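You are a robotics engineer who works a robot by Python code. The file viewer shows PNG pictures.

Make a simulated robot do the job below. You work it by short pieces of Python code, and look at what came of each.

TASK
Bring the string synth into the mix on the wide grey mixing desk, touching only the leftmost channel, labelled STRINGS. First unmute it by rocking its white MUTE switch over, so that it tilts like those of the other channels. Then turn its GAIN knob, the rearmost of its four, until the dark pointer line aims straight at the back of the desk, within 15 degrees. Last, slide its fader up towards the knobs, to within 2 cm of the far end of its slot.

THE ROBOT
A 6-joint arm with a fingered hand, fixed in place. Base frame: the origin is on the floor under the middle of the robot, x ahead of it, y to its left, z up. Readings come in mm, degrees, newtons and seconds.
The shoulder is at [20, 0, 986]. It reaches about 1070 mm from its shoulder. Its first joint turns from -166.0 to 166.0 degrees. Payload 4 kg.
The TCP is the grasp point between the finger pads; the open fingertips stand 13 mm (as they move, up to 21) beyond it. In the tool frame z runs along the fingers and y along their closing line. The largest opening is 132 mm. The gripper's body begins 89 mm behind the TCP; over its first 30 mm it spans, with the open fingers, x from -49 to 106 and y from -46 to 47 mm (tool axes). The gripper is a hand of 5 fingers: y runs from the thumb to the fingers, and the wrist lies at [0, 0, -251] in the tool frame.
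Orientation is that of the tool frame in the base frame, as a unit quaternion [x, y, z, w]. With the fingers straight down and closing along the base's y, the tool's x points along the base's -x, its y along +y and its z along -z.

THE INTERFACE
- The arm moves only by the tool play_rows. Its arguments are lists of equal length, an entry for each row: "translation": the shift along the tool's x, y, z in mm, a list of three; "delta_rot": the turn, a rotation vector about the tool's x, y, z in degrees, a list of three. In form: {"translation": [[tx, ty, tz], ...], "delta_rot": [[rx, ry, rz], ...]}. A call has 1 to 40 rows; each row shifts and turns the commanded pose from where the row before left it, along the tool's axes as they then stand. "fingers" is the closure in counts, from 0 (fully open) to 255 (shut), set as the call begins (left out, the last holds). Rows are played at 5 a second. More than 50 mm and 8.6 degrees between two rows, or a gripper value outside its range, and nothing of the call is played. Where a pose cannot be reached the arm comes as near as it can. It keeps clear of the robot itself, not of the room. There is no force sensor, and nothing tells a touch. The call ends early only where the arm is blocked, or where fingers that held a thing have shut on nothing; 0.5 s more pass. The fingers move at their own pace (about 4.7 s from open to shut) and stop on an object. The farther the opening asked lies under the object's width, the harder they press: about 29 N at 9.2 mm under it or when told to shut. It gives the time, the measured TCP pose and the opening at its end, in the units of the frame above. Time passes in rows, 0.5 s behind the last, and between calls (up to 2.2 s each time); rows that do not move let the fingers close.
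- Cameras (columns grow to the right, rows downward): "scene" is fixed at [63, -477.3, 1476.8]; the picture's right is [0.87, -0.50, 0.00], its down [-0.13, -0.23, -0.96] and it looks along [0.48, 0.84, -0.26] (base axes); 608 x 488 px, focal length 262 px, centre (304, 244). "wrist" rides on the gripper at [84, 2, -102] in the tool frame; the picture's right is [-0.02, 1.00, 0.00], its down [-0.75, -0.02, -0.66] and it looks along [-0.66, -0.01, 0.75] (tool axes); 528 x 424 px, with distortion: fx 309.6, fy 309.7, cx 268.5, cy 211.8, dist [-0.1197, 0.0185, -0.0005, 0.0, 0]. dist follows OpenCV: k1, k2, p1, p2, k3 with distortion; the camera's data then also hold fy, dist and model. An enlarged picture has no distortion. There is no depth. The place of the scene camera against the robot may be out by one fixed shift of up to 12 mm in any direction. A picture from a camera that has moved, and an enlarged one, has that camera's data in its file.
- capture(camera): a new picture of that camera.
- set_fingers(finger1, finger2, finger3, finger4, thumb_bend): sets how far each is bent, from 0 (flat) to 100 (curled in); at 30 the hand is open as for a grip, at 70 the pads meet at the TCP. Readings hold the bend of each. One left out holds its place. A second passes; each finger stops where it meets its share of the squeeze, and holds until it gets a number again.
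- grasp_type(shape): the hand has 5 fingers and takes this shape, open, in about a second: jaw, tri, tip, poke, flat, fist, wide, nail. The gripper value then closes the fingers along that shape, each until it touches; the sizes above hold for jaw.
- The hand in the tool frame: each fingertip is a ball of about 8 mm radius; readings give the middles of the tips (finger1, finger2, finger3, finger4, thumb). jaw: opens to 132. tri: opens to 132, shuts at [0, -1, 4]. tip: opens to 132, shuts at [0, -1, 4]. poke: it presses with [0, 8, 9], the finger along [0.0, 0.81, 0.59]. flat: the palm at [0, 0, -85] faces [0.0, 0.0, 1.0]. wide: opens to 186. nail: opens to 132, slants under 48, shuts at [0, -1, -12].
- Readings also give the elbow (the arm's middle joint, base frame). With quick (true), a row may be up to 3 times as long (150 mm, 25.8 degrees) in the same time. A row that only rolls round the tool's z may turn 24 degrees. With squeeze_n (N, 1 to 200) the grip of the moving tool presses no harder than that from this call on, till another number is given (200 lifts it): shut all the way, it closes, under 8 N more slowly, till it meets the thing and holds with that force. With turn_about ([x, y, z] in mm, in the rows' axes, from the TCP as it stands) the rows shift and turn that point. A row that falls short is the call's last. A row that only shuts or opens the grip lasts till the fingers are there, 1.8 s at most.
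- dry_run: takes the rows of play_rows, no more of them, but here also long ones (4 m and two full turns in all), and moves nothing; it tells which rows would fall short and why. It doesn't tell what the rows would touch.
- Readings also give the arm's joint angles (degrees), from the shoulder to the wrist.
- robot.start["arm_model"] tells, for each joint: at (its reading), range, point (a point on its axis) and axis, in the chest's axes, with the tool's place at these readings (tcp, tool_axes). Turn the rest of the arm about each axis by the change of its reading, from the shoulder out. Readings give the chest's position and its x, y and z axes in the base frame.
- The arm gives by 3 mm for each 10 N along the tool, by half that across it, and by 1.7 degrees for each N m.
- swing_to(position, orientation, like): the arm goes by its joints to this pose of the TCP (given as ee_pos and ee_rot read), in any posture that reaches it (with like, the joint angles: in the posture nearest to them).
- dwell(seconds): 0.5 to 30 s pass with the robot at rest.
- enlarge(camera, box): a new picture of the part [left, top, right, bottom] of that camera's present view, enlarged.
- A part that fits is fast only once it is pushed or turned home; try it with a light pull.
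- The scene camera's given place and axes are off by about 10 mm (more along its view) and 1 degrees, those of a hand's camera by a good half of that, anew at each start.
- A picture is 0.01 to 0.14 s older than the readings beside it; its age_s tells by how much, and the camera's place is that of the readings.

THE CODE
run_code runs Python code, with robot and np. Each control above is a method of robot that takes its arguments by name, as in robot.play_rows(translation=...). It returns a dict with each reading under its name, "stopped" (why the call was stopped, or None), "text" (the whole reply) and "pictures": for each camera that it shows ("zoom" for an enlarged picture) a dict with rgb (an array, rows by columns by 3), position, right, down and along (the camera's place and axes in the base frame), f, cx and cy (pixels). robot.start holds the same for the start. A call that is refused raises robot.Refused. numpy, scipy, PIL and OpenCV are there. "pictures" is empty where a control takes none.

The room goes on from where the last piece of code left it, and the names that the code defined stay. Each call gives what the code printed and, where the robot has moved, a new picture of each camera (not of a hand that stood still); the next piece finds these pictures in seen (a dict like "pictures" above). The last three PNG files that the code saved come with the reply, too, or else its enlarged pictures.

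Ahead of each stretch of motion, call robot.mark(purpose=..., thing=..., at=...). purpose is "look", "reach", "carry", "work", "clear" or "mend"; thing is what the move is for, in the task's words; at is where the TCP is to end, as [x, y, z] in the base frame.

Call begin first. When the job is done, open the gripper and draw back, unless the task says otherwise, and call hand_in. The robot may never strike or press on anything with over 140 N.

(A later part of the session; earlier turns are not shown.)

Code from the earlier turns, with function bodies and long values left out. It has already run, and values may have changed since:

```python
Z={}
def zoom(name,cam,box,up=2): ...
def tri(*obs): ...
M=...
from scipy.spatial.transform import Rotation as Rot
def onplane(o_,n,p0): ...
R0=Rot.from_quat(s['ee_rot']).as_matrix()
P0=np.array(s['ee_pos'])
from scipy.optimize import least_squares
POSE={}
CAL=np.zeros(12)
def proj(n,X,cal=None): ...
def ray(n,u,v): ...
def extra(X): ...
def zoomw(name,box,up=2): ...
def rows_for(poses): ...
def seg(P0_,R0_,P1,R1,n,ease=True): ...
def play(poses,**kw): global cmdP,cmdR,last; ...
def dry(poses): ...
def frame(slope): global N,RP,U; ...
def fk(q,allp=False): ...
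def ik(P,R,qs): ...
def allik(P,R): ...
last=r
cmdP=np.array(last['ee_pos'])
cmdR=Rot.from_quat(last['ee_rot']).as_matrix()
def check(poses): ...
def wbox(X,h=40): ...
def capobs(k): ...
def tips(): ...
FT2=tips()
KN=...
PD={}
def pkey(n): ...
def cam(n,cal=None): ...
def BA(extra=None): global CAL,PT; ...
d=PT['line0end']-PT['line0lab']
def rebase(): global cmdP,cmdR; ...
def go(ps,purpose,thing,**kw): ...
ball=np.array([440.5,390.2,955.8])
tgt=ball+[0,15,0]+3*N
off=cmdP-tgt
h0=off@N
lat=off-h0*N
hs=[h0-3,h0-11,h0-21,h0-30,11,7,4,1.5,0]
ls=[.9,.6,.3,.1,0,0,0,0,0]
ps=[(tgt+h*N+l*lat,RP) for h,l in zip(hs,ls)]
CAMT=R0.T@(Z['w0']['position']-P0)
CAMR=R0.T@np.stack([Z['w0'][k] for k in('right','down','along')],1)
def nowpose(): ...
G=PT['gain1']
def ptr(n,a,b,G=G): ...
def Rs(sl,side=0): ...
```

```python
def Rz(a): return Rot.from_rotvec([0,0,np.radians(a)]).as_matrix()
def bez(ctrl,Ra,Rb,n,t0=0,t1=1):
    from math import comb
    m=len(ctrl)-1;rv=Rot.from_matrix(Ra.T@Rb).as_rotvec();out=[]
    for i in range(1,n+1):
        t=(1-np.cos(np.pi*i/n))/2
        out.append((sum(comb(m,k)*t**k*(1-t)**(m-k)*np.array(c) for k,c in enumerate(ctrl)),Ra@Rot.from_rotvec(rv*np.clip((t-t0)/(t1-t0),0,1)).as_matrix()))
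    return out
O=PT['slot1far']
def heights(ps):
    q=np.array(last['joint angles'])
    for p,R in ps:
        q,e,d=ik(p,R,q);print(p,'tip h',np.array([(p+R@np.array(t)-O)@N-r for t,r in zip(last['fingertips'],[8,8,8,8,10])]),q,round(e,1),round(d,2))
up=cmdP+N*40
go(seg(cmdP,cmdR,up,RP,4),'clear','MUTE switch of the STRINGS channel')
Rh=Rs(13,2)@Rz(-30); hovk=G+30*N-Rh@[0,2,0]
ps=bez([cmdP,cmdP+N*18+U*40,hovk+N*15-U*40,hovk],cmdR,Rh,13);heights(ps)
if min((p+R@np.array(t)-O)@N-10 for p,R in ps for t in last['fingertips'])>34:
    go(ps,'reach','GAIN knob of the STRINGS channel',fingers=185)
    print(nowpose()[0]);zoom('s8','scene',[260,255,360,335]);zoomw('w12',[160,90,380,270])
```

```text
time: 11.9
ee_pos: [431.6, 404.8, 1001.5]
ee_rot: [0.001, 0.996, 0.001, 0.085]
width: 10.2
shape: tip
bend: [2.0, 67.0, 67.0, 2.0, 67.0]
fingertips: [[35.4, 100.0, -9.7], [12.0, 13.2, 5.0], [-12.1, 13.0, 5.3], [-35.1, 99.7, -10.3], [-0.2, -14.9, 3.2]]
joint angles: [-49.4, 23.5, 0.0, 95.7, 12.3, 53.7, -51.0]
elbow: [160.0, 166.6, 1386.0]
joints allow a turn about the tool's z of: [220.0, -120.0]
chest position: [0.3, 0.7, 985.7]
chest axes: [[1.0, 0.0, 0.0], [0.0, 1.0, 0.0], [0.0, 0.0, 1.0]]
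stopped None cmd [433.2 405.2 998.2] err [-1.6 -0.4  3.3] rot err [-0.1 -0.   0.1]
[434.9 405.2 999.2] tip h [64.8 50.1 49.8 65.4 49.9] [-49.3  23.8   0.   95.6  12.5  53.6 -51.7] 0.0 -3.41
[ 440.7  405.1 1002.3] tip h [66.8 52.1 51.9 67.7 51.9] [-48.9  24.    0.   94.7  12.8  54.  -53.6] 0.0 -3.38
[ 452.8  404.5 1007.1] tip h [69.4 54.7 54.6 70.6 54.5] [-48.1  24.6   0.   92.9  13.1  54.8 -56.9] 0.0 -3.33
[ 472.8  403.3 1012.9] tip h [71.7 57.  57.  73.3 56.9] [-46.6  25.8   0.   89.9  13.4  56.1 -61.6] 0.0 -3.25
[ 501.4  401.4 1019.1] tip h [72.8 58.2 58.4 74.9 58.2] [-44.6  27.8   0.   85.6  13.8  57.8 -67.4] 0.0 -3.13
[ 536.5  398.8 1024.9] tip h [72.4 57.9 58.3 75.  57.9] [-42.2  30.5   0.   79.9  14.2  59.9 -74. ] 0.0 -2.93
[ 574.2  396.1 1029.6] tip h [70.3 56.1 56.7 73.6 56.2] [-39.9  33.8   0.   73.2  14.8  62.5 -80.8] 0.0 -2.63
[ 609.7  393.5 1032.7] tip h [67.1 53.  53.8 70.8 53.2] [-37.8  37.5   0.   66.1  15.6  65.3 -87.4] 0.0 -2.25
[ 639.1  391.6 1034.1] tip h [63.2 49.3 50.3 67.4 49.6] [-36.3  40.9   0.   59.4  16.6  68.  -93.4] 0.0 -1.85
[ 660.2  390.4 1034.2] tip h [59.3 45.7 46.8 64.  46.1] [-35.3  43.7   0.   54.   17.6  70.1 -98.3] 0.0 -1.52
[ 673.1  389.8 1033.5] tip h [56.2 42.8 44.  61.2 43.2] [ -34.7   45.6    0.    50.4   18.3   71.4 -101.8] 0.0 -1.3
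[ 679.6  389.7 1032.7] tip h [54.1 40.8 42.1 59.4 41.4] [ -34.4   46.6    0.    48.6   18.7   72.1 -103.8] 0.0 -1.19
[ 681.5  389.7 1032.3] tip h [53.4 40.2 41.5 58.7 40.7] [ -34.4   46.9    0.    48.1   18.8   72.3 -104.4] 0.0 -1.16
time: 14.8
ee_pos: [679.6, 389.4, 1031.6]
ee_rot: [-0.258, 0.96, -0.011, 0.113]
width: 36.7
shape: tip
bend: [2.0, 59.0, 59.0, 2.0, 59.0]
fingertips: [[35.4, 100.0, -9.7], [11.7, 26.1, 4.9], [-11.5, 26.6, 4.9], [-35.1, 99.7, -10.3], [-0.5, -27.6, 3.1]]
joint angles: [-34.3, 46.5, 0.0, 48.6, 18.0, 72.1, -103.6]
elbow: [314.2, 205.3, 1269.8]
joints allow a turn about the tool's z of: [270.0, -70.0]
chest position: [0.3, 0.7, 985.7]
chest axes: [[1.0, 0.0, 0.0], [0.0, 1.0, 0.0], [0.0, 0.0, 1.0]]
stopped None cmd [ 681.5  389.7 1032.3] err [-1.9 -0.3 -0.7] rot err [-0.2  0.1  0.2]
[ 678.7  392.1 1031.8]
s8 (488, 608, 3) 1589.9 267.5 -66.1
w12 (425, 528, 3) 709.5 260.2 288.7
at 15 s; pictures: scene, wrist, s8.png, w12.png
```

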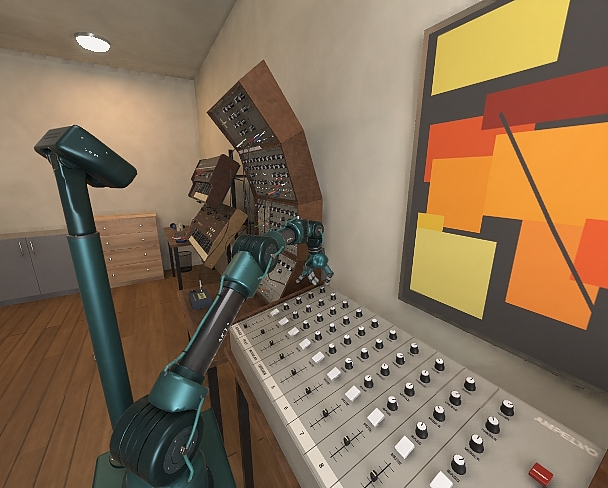

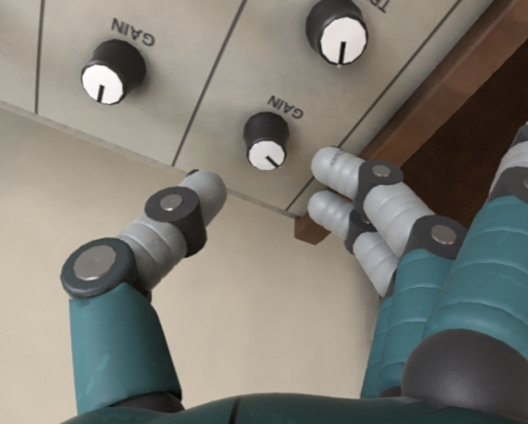

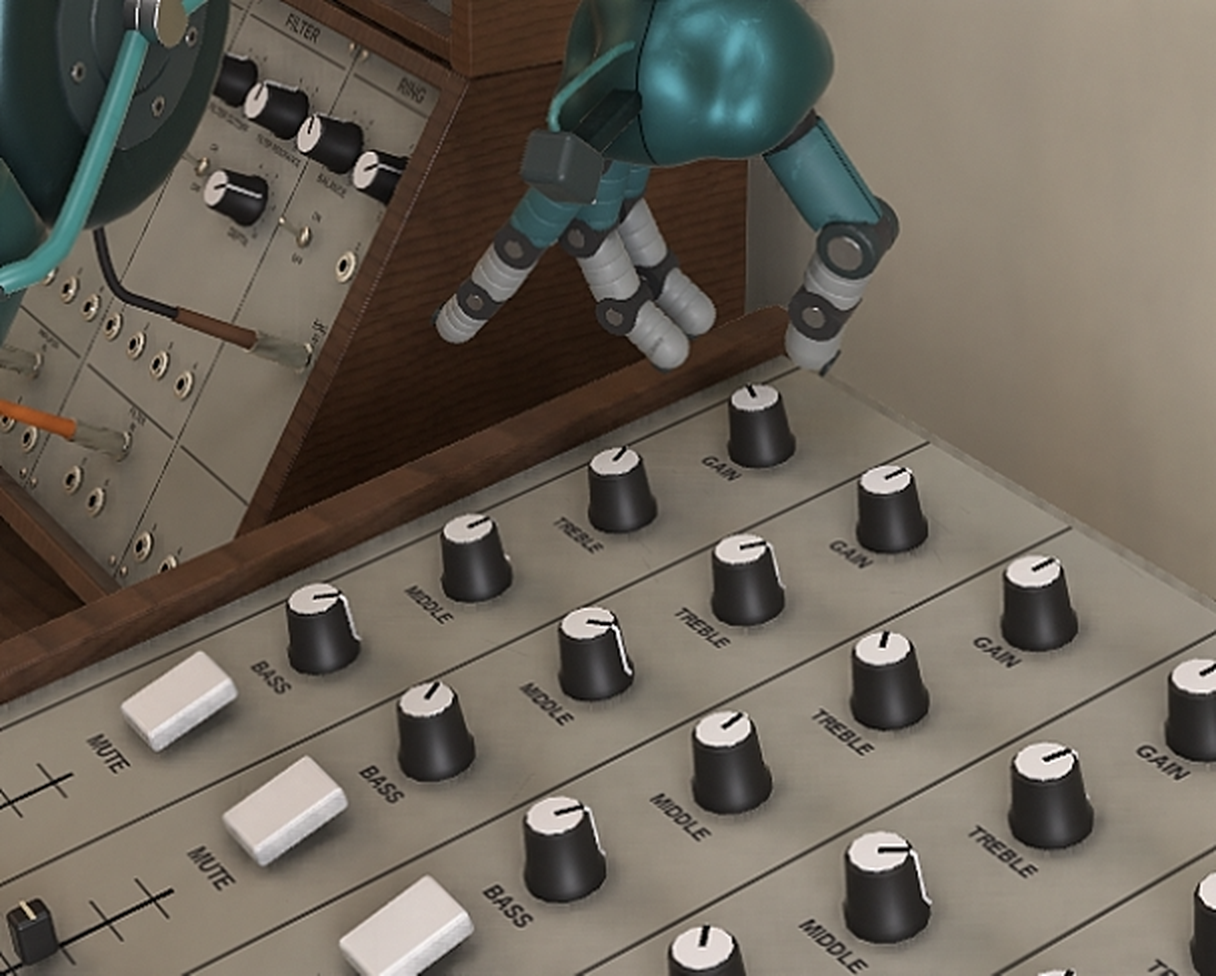

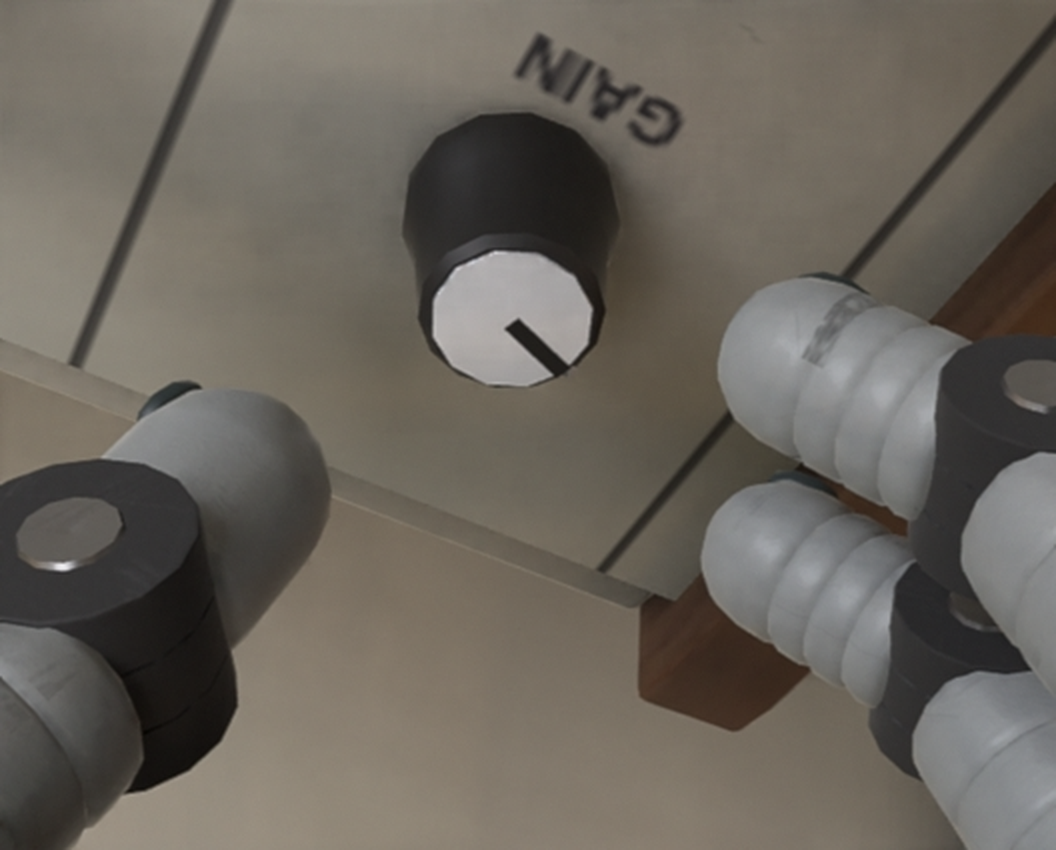

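```python
def picpose(n):
    p=Z[n];R=np.stack([p[k] for k in('right','down','along')],1)@CAMR.T;R=Rot.from_matrix(R).as_matrix();return p['position']-R@CAMT,R
for n in('a1','w8','w11','w12'): print(n,picpose(n)[0])
P,R=picpose('w8');FT2=[P+R@np.array(t) for t in [[35.1,100,-10],[11.7,13.1,5],[-11.7,13.1,5],[-35.1,100,-10],[0,-15,3]]]
P,R=picpose('w12');FT3=[P+R@np.array(t) for t in [[35.1,100,-10],[11.7,26.3,5],[-11.7,26.3,5],[-35.1,100,-10],[0,-28,3]]]
KN=KN[:9]+[('s6',416,366,FT2[1],3),('s6',254,256,FT2[0],4),('s6',480,382,FT2[4],5),('w8',644,547,FT2[1],6),('w8',636,716,FT2[2],6),('w8',385,651,FT2[4],8),
 ('s8',667,347,FT3[1],3),('s8',694,313,FT3[2],3),('s8',456,324,FT3[0],4),('s8',813,345,FT3[4],4),('w12',809,364,FT3[1],7),('w12',780,558,FT3[2],7),('w12',232,487,FT3[4],9)]
for k in['gain1','gain2','treb1']: capobs(k)
M['line0end'].append(('w12',601,571));M['line1end'].append(('w12',75,366))
BA(extra)
d=PT['line0end']-PT['line0lab'];print(np.degrees(np.arctan2(d[2],d[0])),np.degrees(np.arctan2(d[1],d[0])))
G=PT['gain1'];print('knob in tool',R.T@(G-P),'ptr',ptr('w12',(511,324),(563,374),G))
print(np.degrees(Rot.from_matrix(cmdR.T@R).as_rotvec()))
```

```text
a1 [ 330.5  443.8 1166.7]
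w8 [ 429.8  406.7 1006.7]
w11 [438.7 406.7 961.7]
w12 [ 678.7  392.1 1031.9]
gain1 a9 d px [-10.6 -11.8] area 0.96 True
gain2 a10 d px [-26.2 -15.6] area 0.95 True
treb1 a11 d px [ -5.7 -24.1] area 0.97 True
cost 28.94278642429396 n 123 cal [-3.97, -20.63, 12.35, 0.56, -0.17, -0.98, -1.53, 0.75, -0.99, -0.34, -0.79, -0.1] sd [3.09, 3.08, 3.3, 0.19, 0.1, 0.18, 0.45, 0.45, 0.58, 0.14, 0.09, 0.1]
slot1far [411.5 391.9 931. ] [0.5 0.5 0.7] [0.1, 0.1, 0.2]
slot2far [411.4 312.1 930.9] [0.6 0.6 0.7] [0.3, 0.2, 0.4]
slot2near [321.  312.2 915.4] [0.6 0.7 0.8] [0.0, 0.0]
fader1 [323.8 392.  933.4] [0.5 0.6 0.8] [0.1, 0.1]
fader2 [363.3 312.1 940.2] [0.6 0.6 0.8] [0.1, 0.1]
bass1 [501.4 391.9 970.9] [0.6 0.4 0.6] [0.0, 0.2, 0.1, 0.2]
bass2 [501.3 312.1 970.9] [0.6 0.5 0.6] [0.1, 0.1, 0.1]
treb1 [623.4 391.7 992.2] [0.5 0.4 0.5] [0.0, 0.2, 0.1, 0.1, 0.1]
treb2 [623.5 312.  992. ] [0.8 0.5 0.6] [0.1, 0.1, 0.1]
gain1 [ 684.4  391.7 1002.8] [0.5 0.4 0.5] [0.0, 0.1, 0.1, 0.1, 0.1]
gain2 [ 684.1  312.  1002.9] [0.7 0.5 0.6] [0.3, 0.2, 0.2, 0.1]
line0end [735.9 433.4 988. ] [0.7 0.5 0.6] [0.2, 0.1, 0.1, 0.3]
line1end [735.7 353.3 987.8] [0.8 0.5 0.6] [0.2, 0.1, 0.0, 0.1]
line2end [735.5 272.8 987.9] [0.9 0.6 0.6] [0.0, 0.0]
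line0lab [309.8 433.5 913.7] [0.5 0.6 0.7] [0.2, 0.2]
line1lab [309.6 353.4 913.6] [0.5 0.6 0.7] [0.4, 0.4]
NL [437.  403.2 951. ] [0.6 0.4 0.7] [0.5, 0.3, 0.4]
NR [436.2 380.6 952. ] [0.6 0.4 0.7] [0.0, 0.1, 0.0]
FL [468.5 403.  950.1] [0.6 0.4 0.7] [0.1, 0.0, 0.1]
pNL [434.1 323.8 944.3] [0.6 0.5 0.7] [0.1, 0.4, 0.3]
pNR [434.3 300.8 943.8] [0.6 0.6 0.7] [0.5, 0.5, 0.1]
pFR [464.7 300.2 955.5] [0.6 0.5 0.7] [0.3, 0.2, 0.2]
pFL [464.4 323.4 956.1] [0.6 0.5 0.7] [0.0, 0.0, 0.1]
9.892502922317304 -0.0013943473181685054
knob in tool [ 1.5 -0.8 29.6] ptr 69.17533179143153
[-0.1  0.1  0.1]
at 15 s; pictures: 064_zoom.png, 066_zoom.png, 068_zoom.png
```

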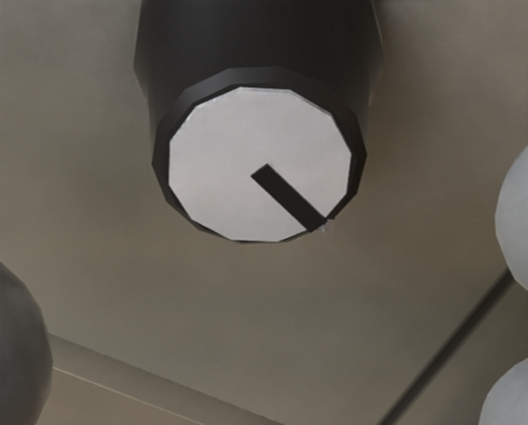

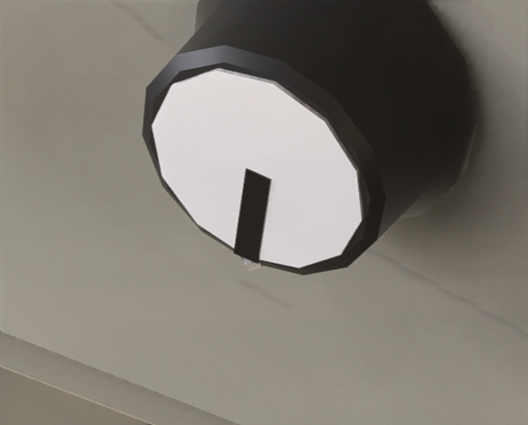

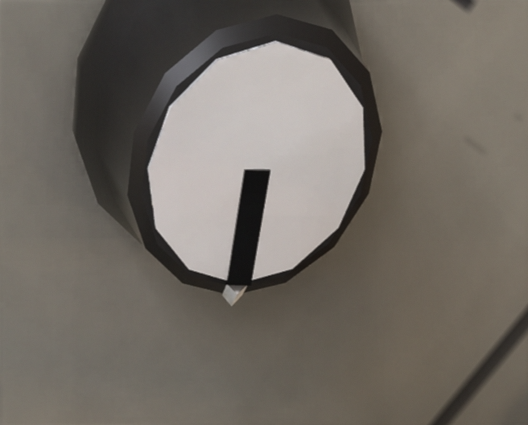

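```python
frame(9.9);O=PT['slot1far']
def rebase():
    global cmdP,cmdR
    p,R=nowpose();cmdP=p;cmdR=Rot.from_matrix(R).as_matrix()
rebase()
Rg=Rs(11,1)@Rz(-30); grip=G-4*N-Rg@[0,2,0]
ps=bez([cmdP,grip+N*15,grip],cmdR,Rg,7);heights(ps)
go(ps,'reach','GAIN knob of the STRINGS channel')
P,R=nowpose();print(P,P-cmdP,'knob in tool',R.T@(G-P))
zoom('s9','scene',[295,265,355,313]);zoomw('w13',[160,110,380,290]);print(proj('w13',G))
```

```text
[ 679.1  391.9 1030.1] tip h [51.6 38.1 39.5 56.5 38.4] [ -34.5   46.8    0.    48.6   18.3   72.  -103.6] 0.0 -1.21
[ 680.4  391.3 1025.2] tip h [46.7 33.1 34.4 51.3 33.3] [ -34.4   47.2    0.    48.5   18.1   72.  -103.5] 0.0 -1.21
[ 682.1  390.7 1018.3] tip h [40.  26.2 27.3 44.  26.3] [ -34.2   47.8    0.    48.4   17.9   72.  -103.5] 0.0 -1.22
[ 683.8  390.3 1011. ] tip h [32.8 18.8 19.7 36.2 18.8] [ -34.1   48.4    0.    48.1   17.7   72.1 -103.4] 0.0 -1.22
[ 685.1  390.  1004.7] tip h [26.7 12.4 13.2 29.6 12.3] [ -34.    49.     0.    47.9   17.7   72.2 -103.4] 0.0 -1.21
[ 685.8  390.  1000.5] tip h [22.6  8.2  8.9 25.1  8.1] [ -34.    49.5    0.    47.6   17.7   72.3 -103.5] 0.0 -1.2
[686.1 390.  999. ] tip h [21.2  6.8  7.3 23.5  6.6] [ -34.    49.6    0.    47.6   17.7   72.3 -103.5] 0.0 -1.2
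time: 16.5
ee_pos: [685.7, 388.5, 998.9]
ee_rot: [-0.259, 0.961, -0.017, 0.098]
width: 36.7
shape: tip
bend: [2.0, 59.0, 59.0, 2.0, 59.0]
fingertips: [[35.4, 100.0, -9.7], [11.7, 26.1, 4.9], [-11.5, 26.6, 4.9], [-35.1, 99.7, -10.3], [-0.5, -27.6, 3.1]]
joint angles: [-33.9, 49.3, 0.0, 48.2, 17.6, 71.7, -103.6]
elbow: [328.4, 205.4, 1252.7]
joints allow a turn about the tool's z of: [270.0, -70.0]
chest position: [0.3, 0.7, 985.7]
chest axes: [[1.0, 0.0, 0.0], [0.0, 1.0, 0.0], [0.0, 0.0, 1.0]]
stopped None cmd [686.1 390.  999. ] err [-0.4 -1.5 -0.1] rot err [ 0.2 -0.3 -0.1]
[686.9 390.6 999.3] [0.8 0.7 0.2] knob in tool [ 0.9  1.8 -4. ]
s9 (488, 608, 3) 2649.8 91.2 -212.0
w13 (425, 528, 3) 711.8 260.2 240.6
[542.1 428.2]
at 17 s; pictures: scene, wrist, s9.png, w13.png
```

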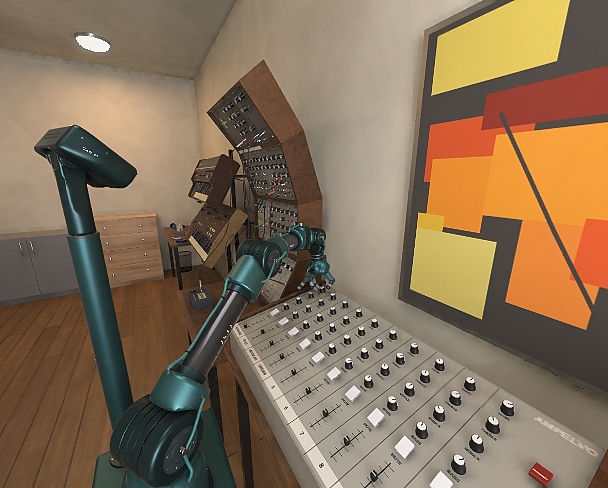

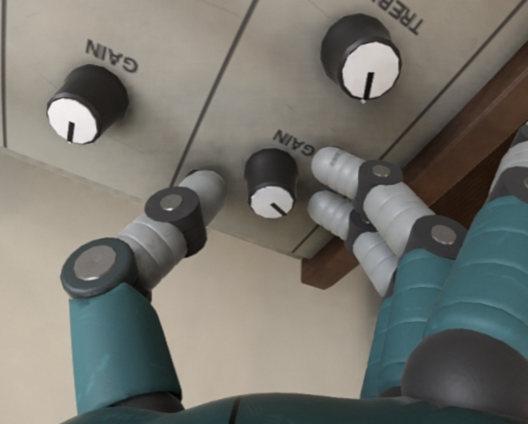

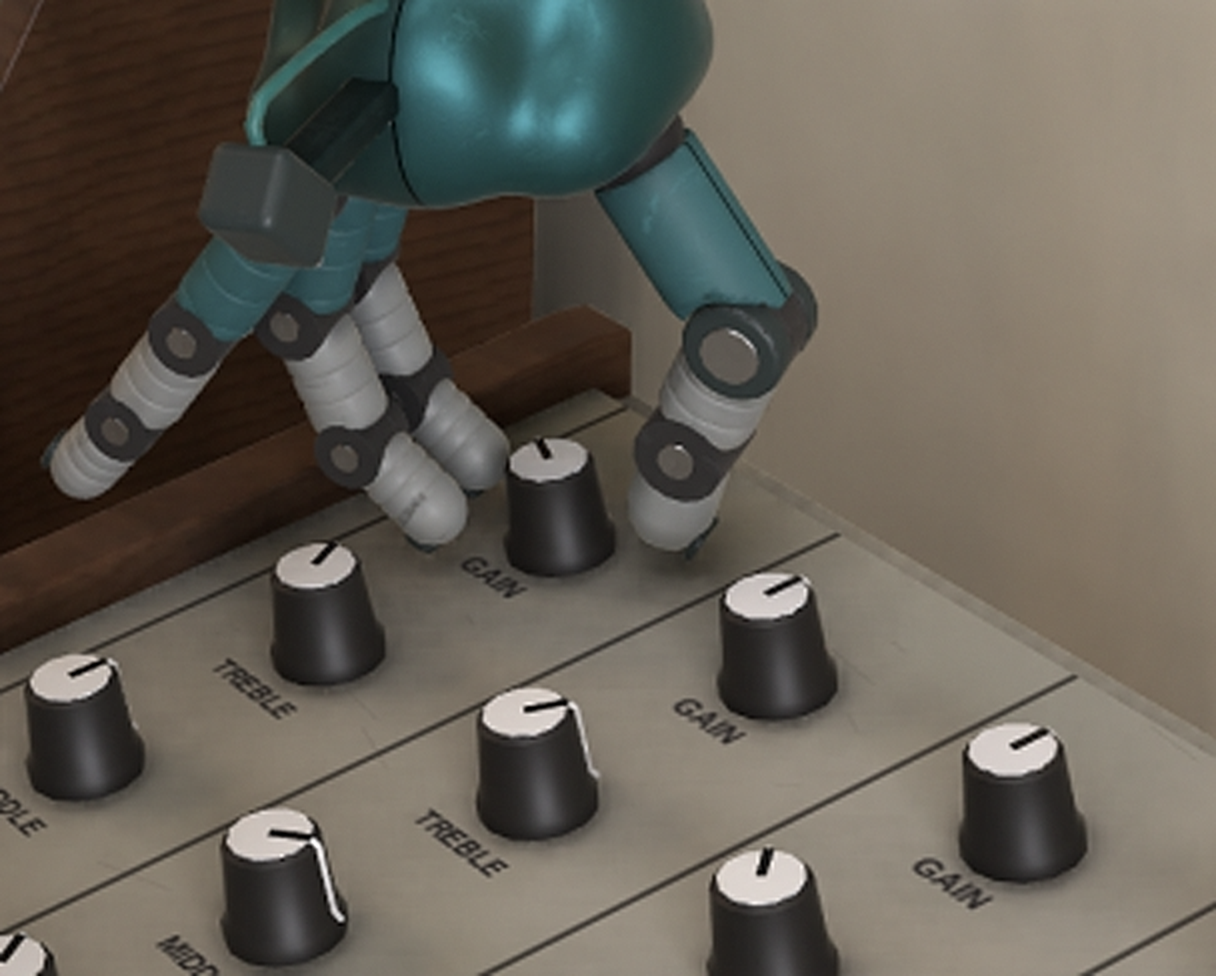

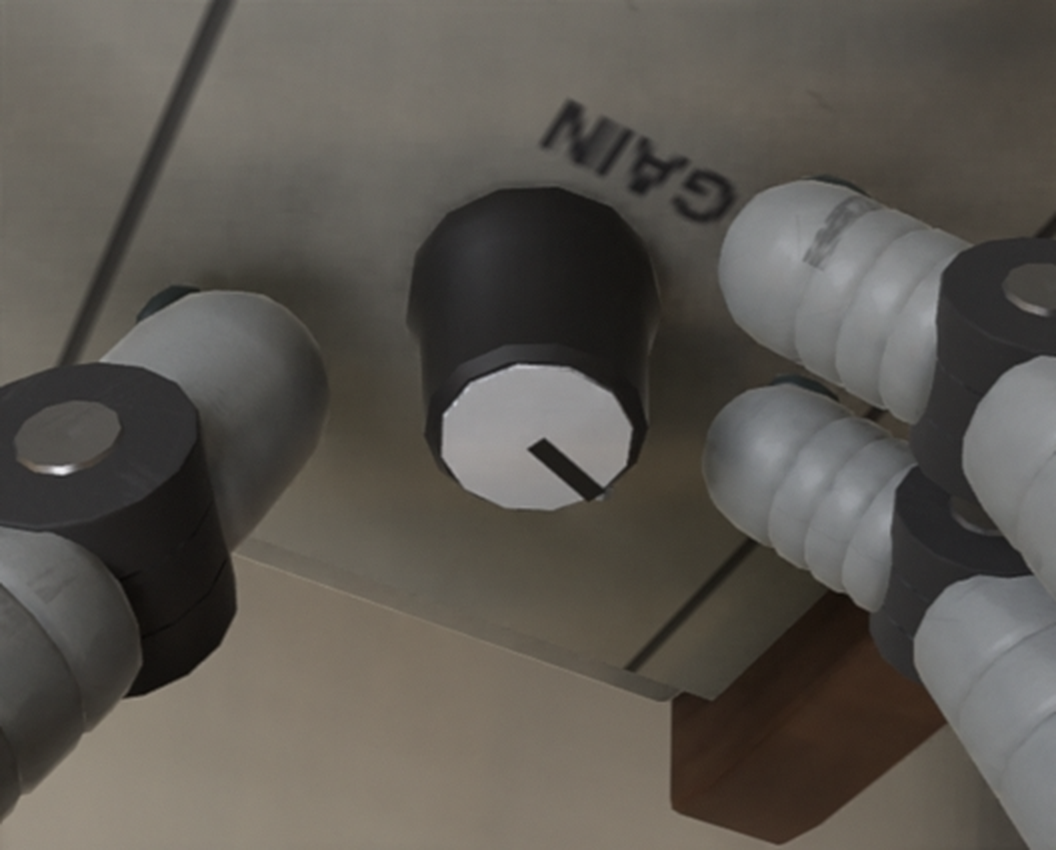

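```python
go([(cmdP,cmdR)]*2,'work','GAIN knob of the STRINGS channel',fingers=255,squeeze_n=12)
P,R=nowpose();print(P,P-cmdP,'knob in tool',R.T@(G-P))
zoomw('w14',[160,110,380,290]);
piv=cmdP+cmdR@[0,1.8,0]
def turn(a,n):
    return [(piv-(cmdR@Rz(a*(1-np.cos(np.pi*i/n))/2))@[0,1.8,0],cmdR@Rz(a*(1-np.cos(np.pi*i/n))/2)) for i in range(1,n+1)]
heights(turn(70,14))
```

```text
time: 18.6
ee_pos: [685.4, 388.9, 998.6]
ee_rot: [-0.259, 0.961, -0.017, 0.097]
width: 14.5
shape: tip
bend: [15.0, 67.0, 67.0, 15.0, 65.0]
fingertips: [[34.9, 88.8, -1.1], [11.8, 13.0, 4.2], [-12.5, 12.6, 5.2], [-34.4, 89.6, -1.9], [0.0, -18.7, 1.9]]
joint angles: [-33.9, 49.3, 0.0, 48.2, 17.4, 71.7, -103.3]
elbow: [328.4, 205.4, 1252.7]
joints allow a turn about the tool's z of: [270.0, -70.0]
chest position: [0.3, 0.7, 985.7]
chest axes: [[1.0, 0.0, 0.0], [0.0, 1.0, 0.0], [0.0, 0.0, 1.0]]
stopped None cmd [686.1 390.  999. ] err [-0.7 -1.1 -0.4] rot err [ 0.1 -0.2 -0.1]
[686.7 391.  999. ] [ 0.6  1.1 -0. ] knob in tool [ 0.9  1.4 -4.2]
w14 (425, 528, 3) 711.8 260.2 240.6
[686.1 389.9 999. ] tip h [12.5  7.4  7.  15.1  7.8] [ -34.    49.6    0.    47.6   17.7   72.3 -102.6] 0.0 -1.2
[686.  389.9 999. ] tip h [12.7  7.4  7.  15.2  7.8] [ -34.    49.6    0.    47.6   17.6   72.3 -100. ] 0.0 -1.2
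[685.9 389.9 999. ] tip h [12.8  7.4  7.  15.3  7.7] [-34.   49.6   0.   47.7  17.6  72.3 -95.8] 0.0 -1.21
[685.7 389.8 999. ] tip h [13.1  7.5  7.  15.5  7.7] [-34.   49.5   0.   47.8  17.6  72.2 -90.2] 0.0 -1.22
[685.5 389.7 998.9] tip h [13.3  7.5  7.  15.7  7.6] [-34.   49.5   0.   47.9  17.5  72.2 -83.5] 0.0 -1.22
[685.3 389.7 998.9] tip h [13.6  7.6  7.  15.9  7.6] [-34.   49.4   0.   48.   17.4  72.1 -76. ] 0.0 -1.23
[685.1 389.7 998.8] tip h [14.   7.6  7.  16.   7.5] [-34.   49.4   0.   48.1  17.4  72.1 -68.2] 0.0 -1.24
[684.8 389.8 998.8] tip h [14.2  7.7  7.  16.1  7.5] [-34.   49.3   0.   48.2  17.4  72.  -60.3] 0.0 -1.25
[684.6 389.8 998.7] tip h [14.5  7.7  7.  16.1  7.4] [-34.   49.3   0.   48.3  17.3  72.  -52.9] 0.0 -1.25
[684.4 389.9 998.7] tip h [14.7  7.8  7.  16.2  7.4] [-34.   49.3   0.   48.3  17.3  71.9 -46.2] 0.0 -1.26
[684.3 390.  998.7] tip h [14.8  7.8  7.  16.1  7.4] [-34.   49.2   0.   48.4  17.3  71.9 -40.7] 0.0 -1.26
[684.2 390.1 998.7] tip h [15.   7.8  7.  16.1  7.4] [-34.   49.2   0.   48.4  17.3  71.9 -36.5] 0.0 -1.26
[684.1 390.1 998.7] tip h [15.   7.9  6.9 16.1  7.4] [-34.   49.2   0.   48.4  17.3  71.9 -33.9] 0.0 -1.26
[684.1 390.1 998.7] tip h [15.   7.9  6.9 16.1  7.4] [-34.   49.2   0.   48.4  17.3  71.9 -33. ] 0.0 -1.26
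at 19 s; pictures: scene, wrist, w14.png
```

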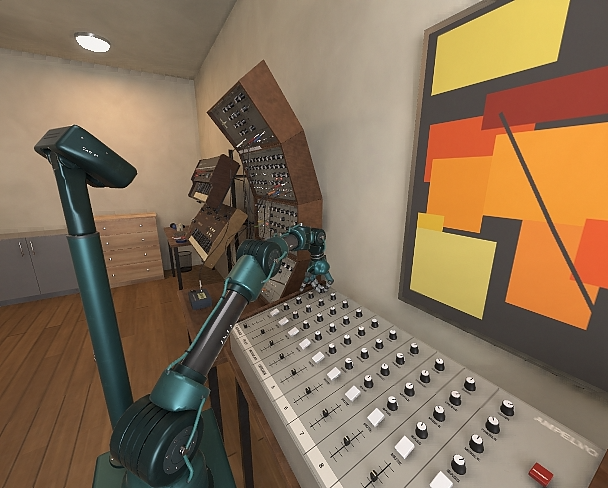

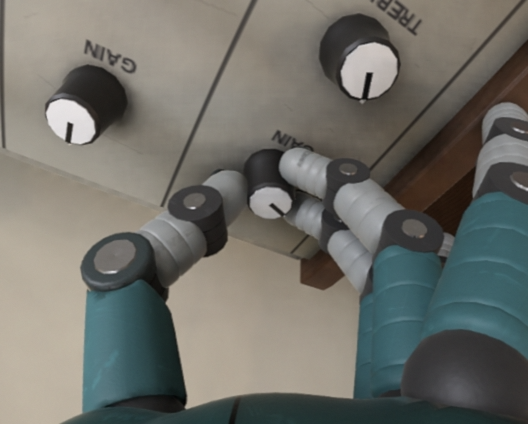

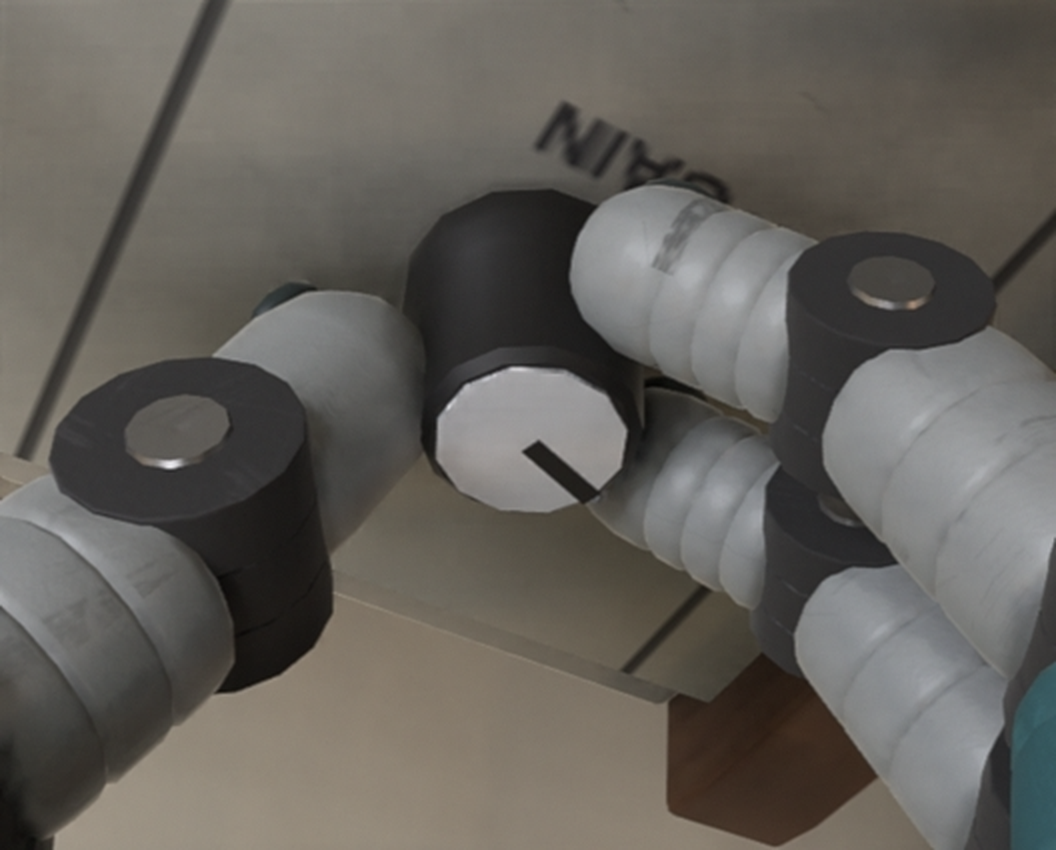

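```python
zoom('s10','scene',[295,265,355,313]);zoomw('w15',[400,60,528,200]);
P,R=nowpose()
for t in last['fingertips']:
    X=P+R@np.array(t);print(X,proj('s10',X),proj('w15',X))
for o in([('w13',672,808),('w12',640,695),('s9',630,328)],[('w13',779,845),('w12',735,731),('s9',586,306)]):
    X,e=tri(*o);print(X,e,(X-O)@N)
```

```text
s10 (488, 608, 3) 2649.8 91.2 -212.0
w15 (425, 528, 3) 824.2 -306.4 457.0
[613.  450.2 986.3] [136.  504.2] [746.2 395.2]
[671.1 396.4 991.7] [485.8 512. ] [-446.1  673.1]
[692.1 408.3 995.1] [533.6 458.3] [-465.2  901.1]
[671.  485.7 999.5] [272.4 343.6] [ 362.5 1112.7]
[696.4 374.9 998.8] [636.3 492.6] [-843.2  819.9]
[ 745.9  446.9 1000.8] [0.4, 0.6, 0.2] 11.23499595247019
[ 746.3  465.  1000.6] [0.8, 0.4, 0.5] 10.95727269801993
at 19 s; pictures: s10.png, w15.png
```

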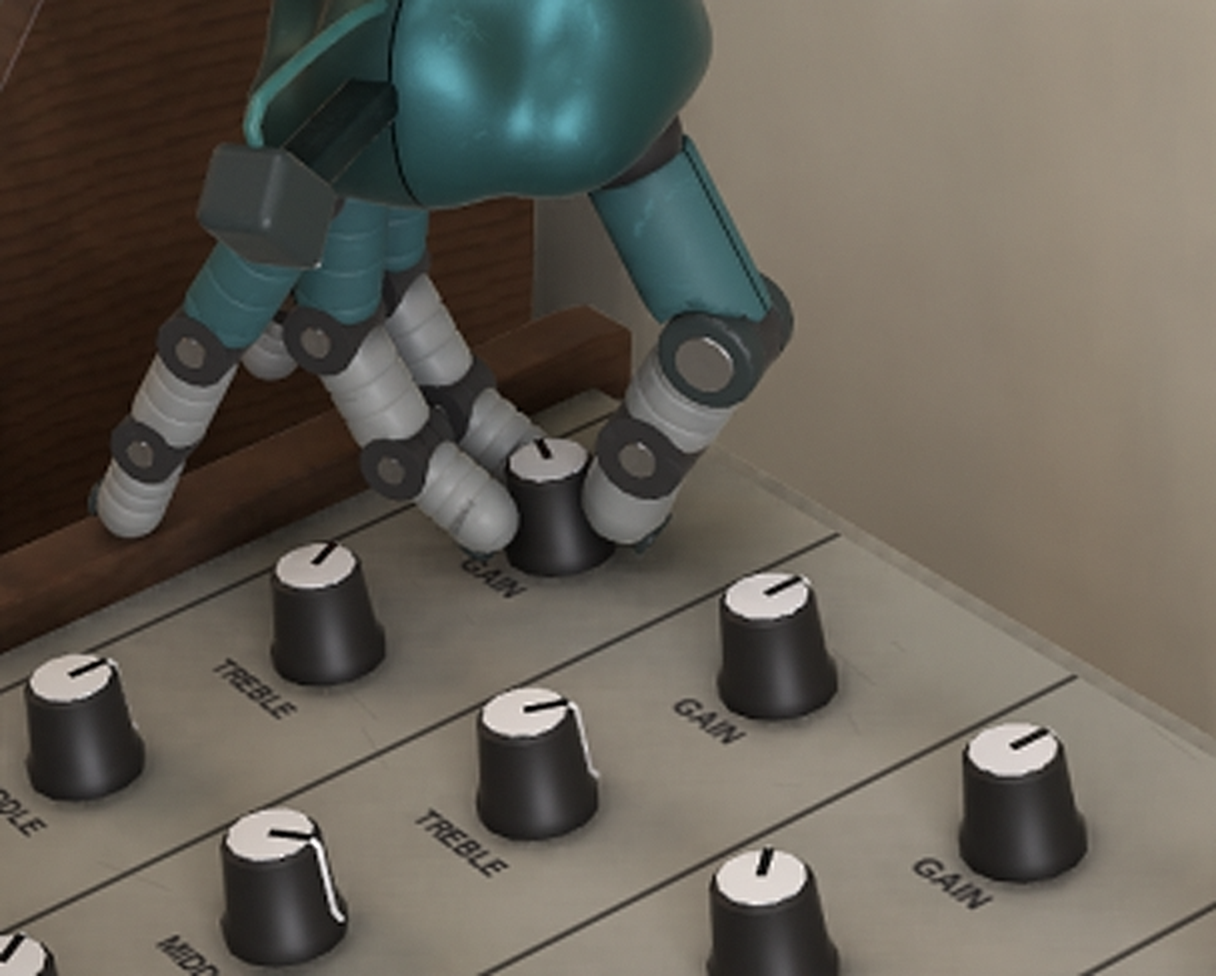

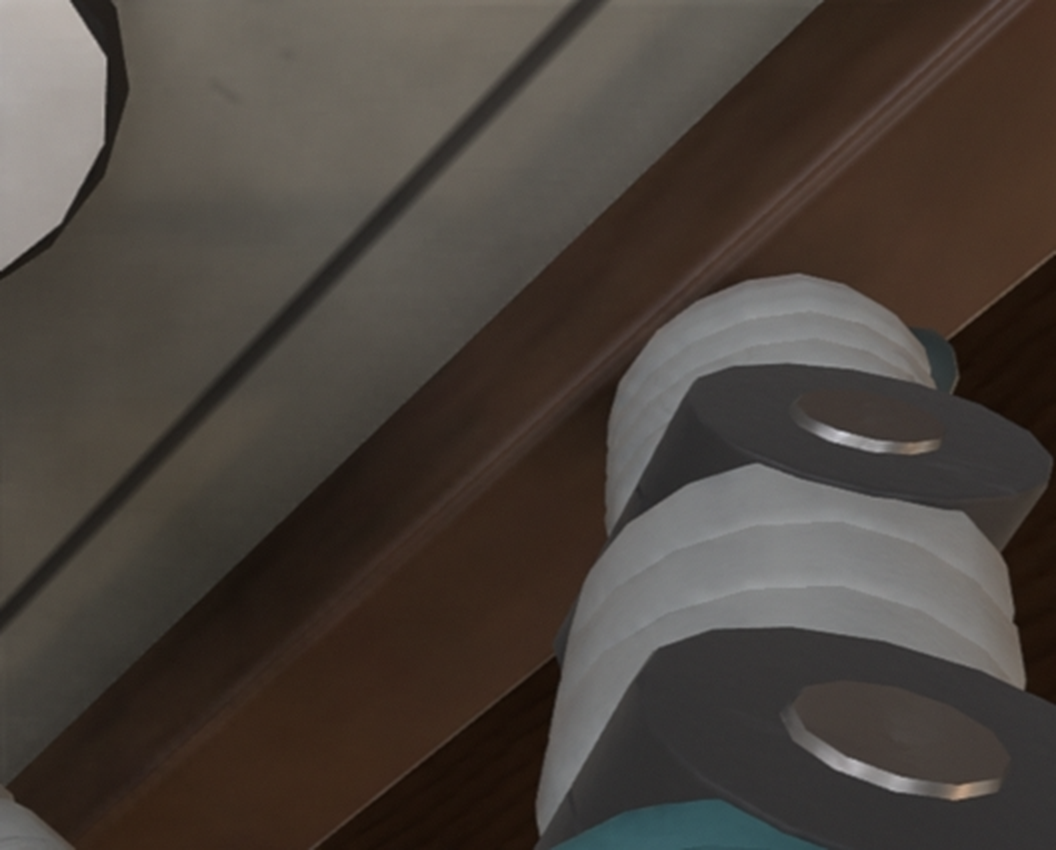

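```python
go(turn(71,14),'work','GAIN knob of the STRINGS channel')
P,R=nowpose();print(P,P-cmdP,'knob in tool',R.T@(G-P))
zoom('s11','scene',[295,265,355,313]);zoomw('w16',[160,110,380,290]);print(proj('w16',G),proj('w16',G+9*U))
```

```text
time: 21.8
ee_pos: [685.6, 389.1, 998.9]
ee_rot: [0.345, 0.934, 0.042, 0.086]
width: 12.8
shape: tip
bend: [26.0, 68.0, 68.0, 26.0, 65.0]
fingertips: [[35.1, 77.7, 5.3], [12.4, 11.9, 6.0], [-12.5, 11.9, 5.4], [-35.0, 77.2, 3.7], [0.0, -18.7, 1.9]]
joint angles: [-33.9, 49.5, 0.0, 47.7, 17.3, 72.3, -32.6]
elbow: [328.8, 205.6, 1251.3]
joints allow a turn about the tool's z of: [200.0, -140.0]
chest position: [0.3, 0.7, 985.7]
chest axes: [[1.0, 0.0, 0.0], [0.0, 1.0, 0.0], [0.0, 0.0, 1.0]]
stopped None cmd [684.1 390.2 998.6] err [ 1.5 -1.1  0.3] rot err [-0.   0.1 -0.3]
[687.7 391.5 998.9] [3.6 1.3 0.2] knob in tool [ 2.1 -1.4 -4.5]
s11 (488, 608, 3) 2649.8 91.2 -212.0
w16 (425, 528, 3) 711.8 260.2 240.6
[505.9 422.6] [571.2 477.2]
at 22 s; pictures: scene, wrist, s11.png, w16.png
```

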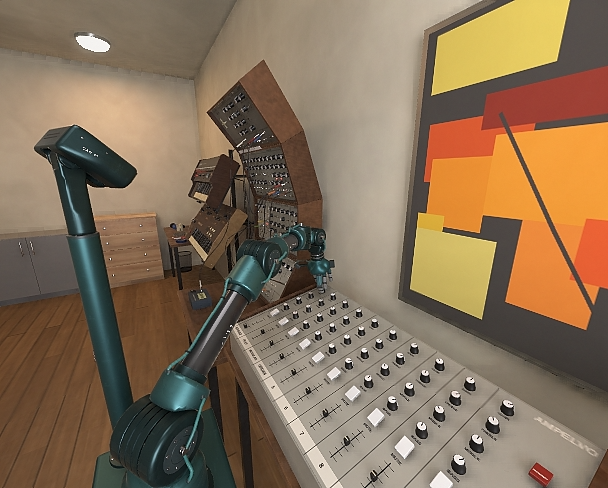

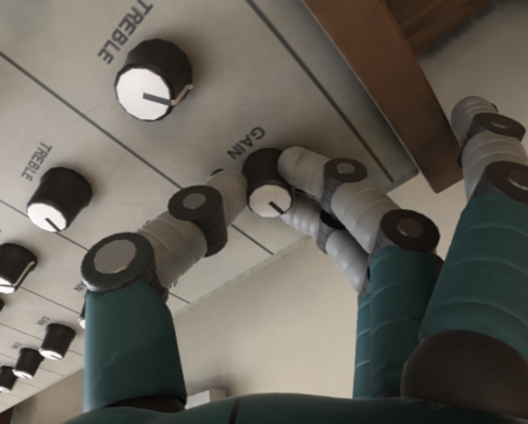

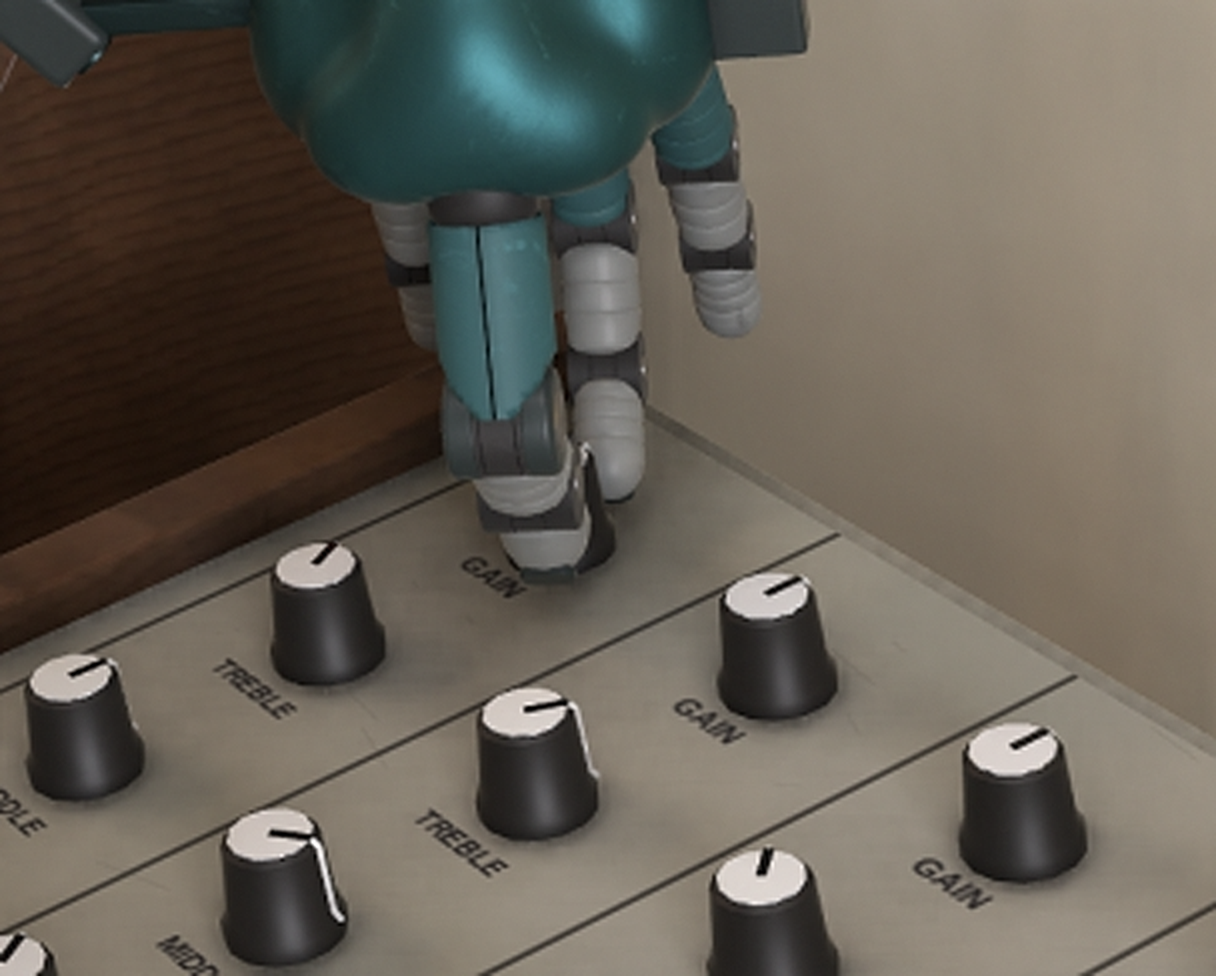

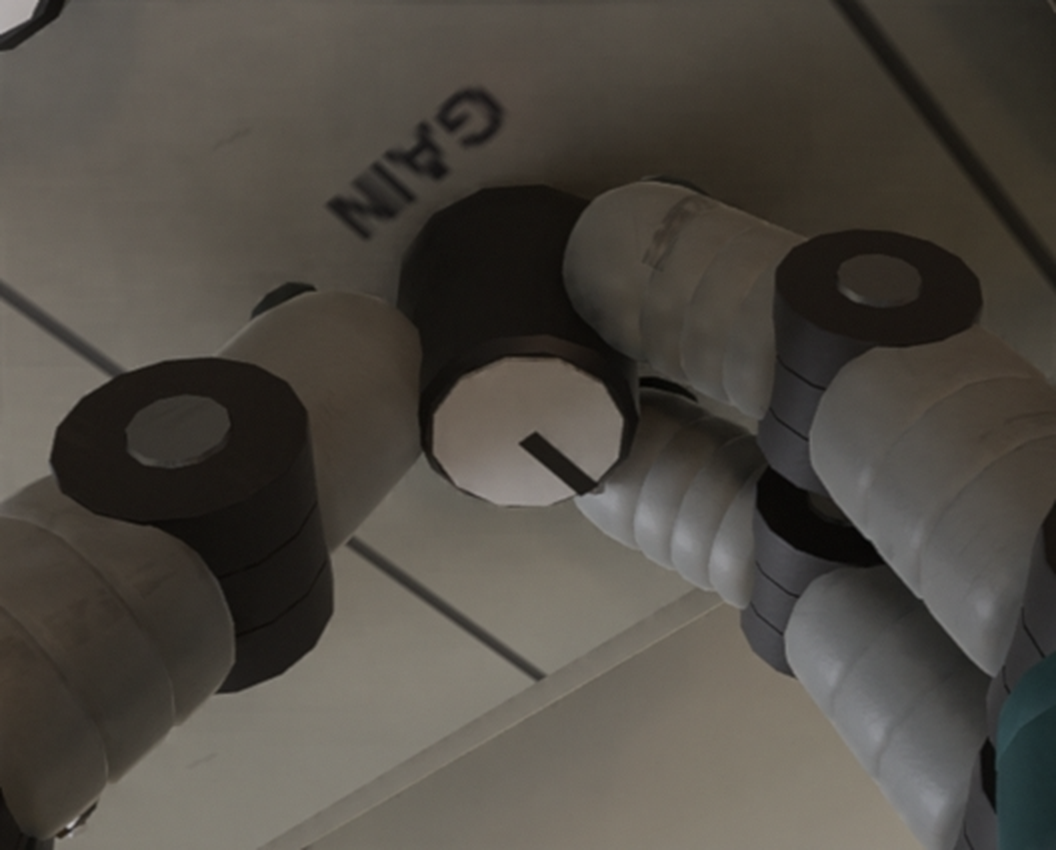

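```python
print('pointer',ptr('w16',(528,439),(587,488),G))
go([(cmdP,cmdR)],'clear','GAIN knob of the STRINGS channel',fingers=190)
if last['width']>26:
    ps=seg(cmdP,cmdR,cmdP+N*40,Rs(13.5,2.5)@Rz(41),6)
    go(ps,'clear','GAIN knob of the STRINGS channel')
zoom('s12','scene',[275,275,355,339]);zoomw('w17',[160,60,380,240]);print(proj('w17',G),proj('w17',G+9*U))
```

```text
pointer 0.23942222051930356
time: 23.3
ee_pos: [686.8, 388.5, 999.8]
ee_rot: [0.344, 0.934, 0.042, 0.086]
width: 33.9
shape: tip
bend: [3.0, 60.0, 60.0, 3.0, 59.0]
fingertips: [[35.2, 101.4, -10.9], [11.7, 24.8, 5.1], [-11.8, 24.1, 4.7], [-35.3, 101.2, -10.5], [-0.8, -27.8, 3.2]]
joint angles: [-33.8, 49.6, 0.0, 47.4, 17.5, 72.5, -32.9]
elbow: [328.8, 205.6, 1251.3]
joints allow a turn about the tool's z of: [200.0, -140.0]
chest position: [0.3, 0.7, 985.7]
chest axes: [[1.0, 0.0, 0.0], [0.0, 1.0, 0.0], [0.0, 0.0, 1.0]]
stopped None cmd [684.1 390.2 998.6] err [ 2.7 -1.7  1.2] rot err [-0.   0.1 -0.5]
time: 24.8
ee_pos: [679.8, 389.3, 1039.9]
ee_rot: [0.345, 0.931, 0.061, 0.101]
width: 33.8
shape: tip
bend: [2.0, 60.0, 60.0, 2.0, 60.0]
fingertips: [[35.1, 102.3, -12.1], [11.7, 24.8, 5.1], [-11.8, 24.1, 4.7], [-35.3, 101.6, -12.2], [-0.6, -26.8, 2.9]]
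joint angles: [-34.2, 45.8, 0.0, 49.2, 17.5, 71.7, -32.4]
elbow: [314.5, 199.1, 1277.0]
joints allow a turn about the tool's z of: [200.0, -140.0]
chest position: [0.3, 0.7, 985.7]
chest axes: [[1.0, 0.0, 0.0], [0.0, 1.0, 0.0], [0.0, 0.0, 1.0]]
stopped None cmd [ 677.2  390.2 1038.1] err [ 2.6 -0.9  1.8] rot err [ 0.1  0.1 -0. ]
s12 (488, 608, 3) 1987.3 220.4 -234.8
w17 (425, 528, 3) 701.5 260.1 359.8
[496.9 429.5] [549.5 478.1]
at 25 s; pictures: scene, wrist, s12.png, w17.png
```

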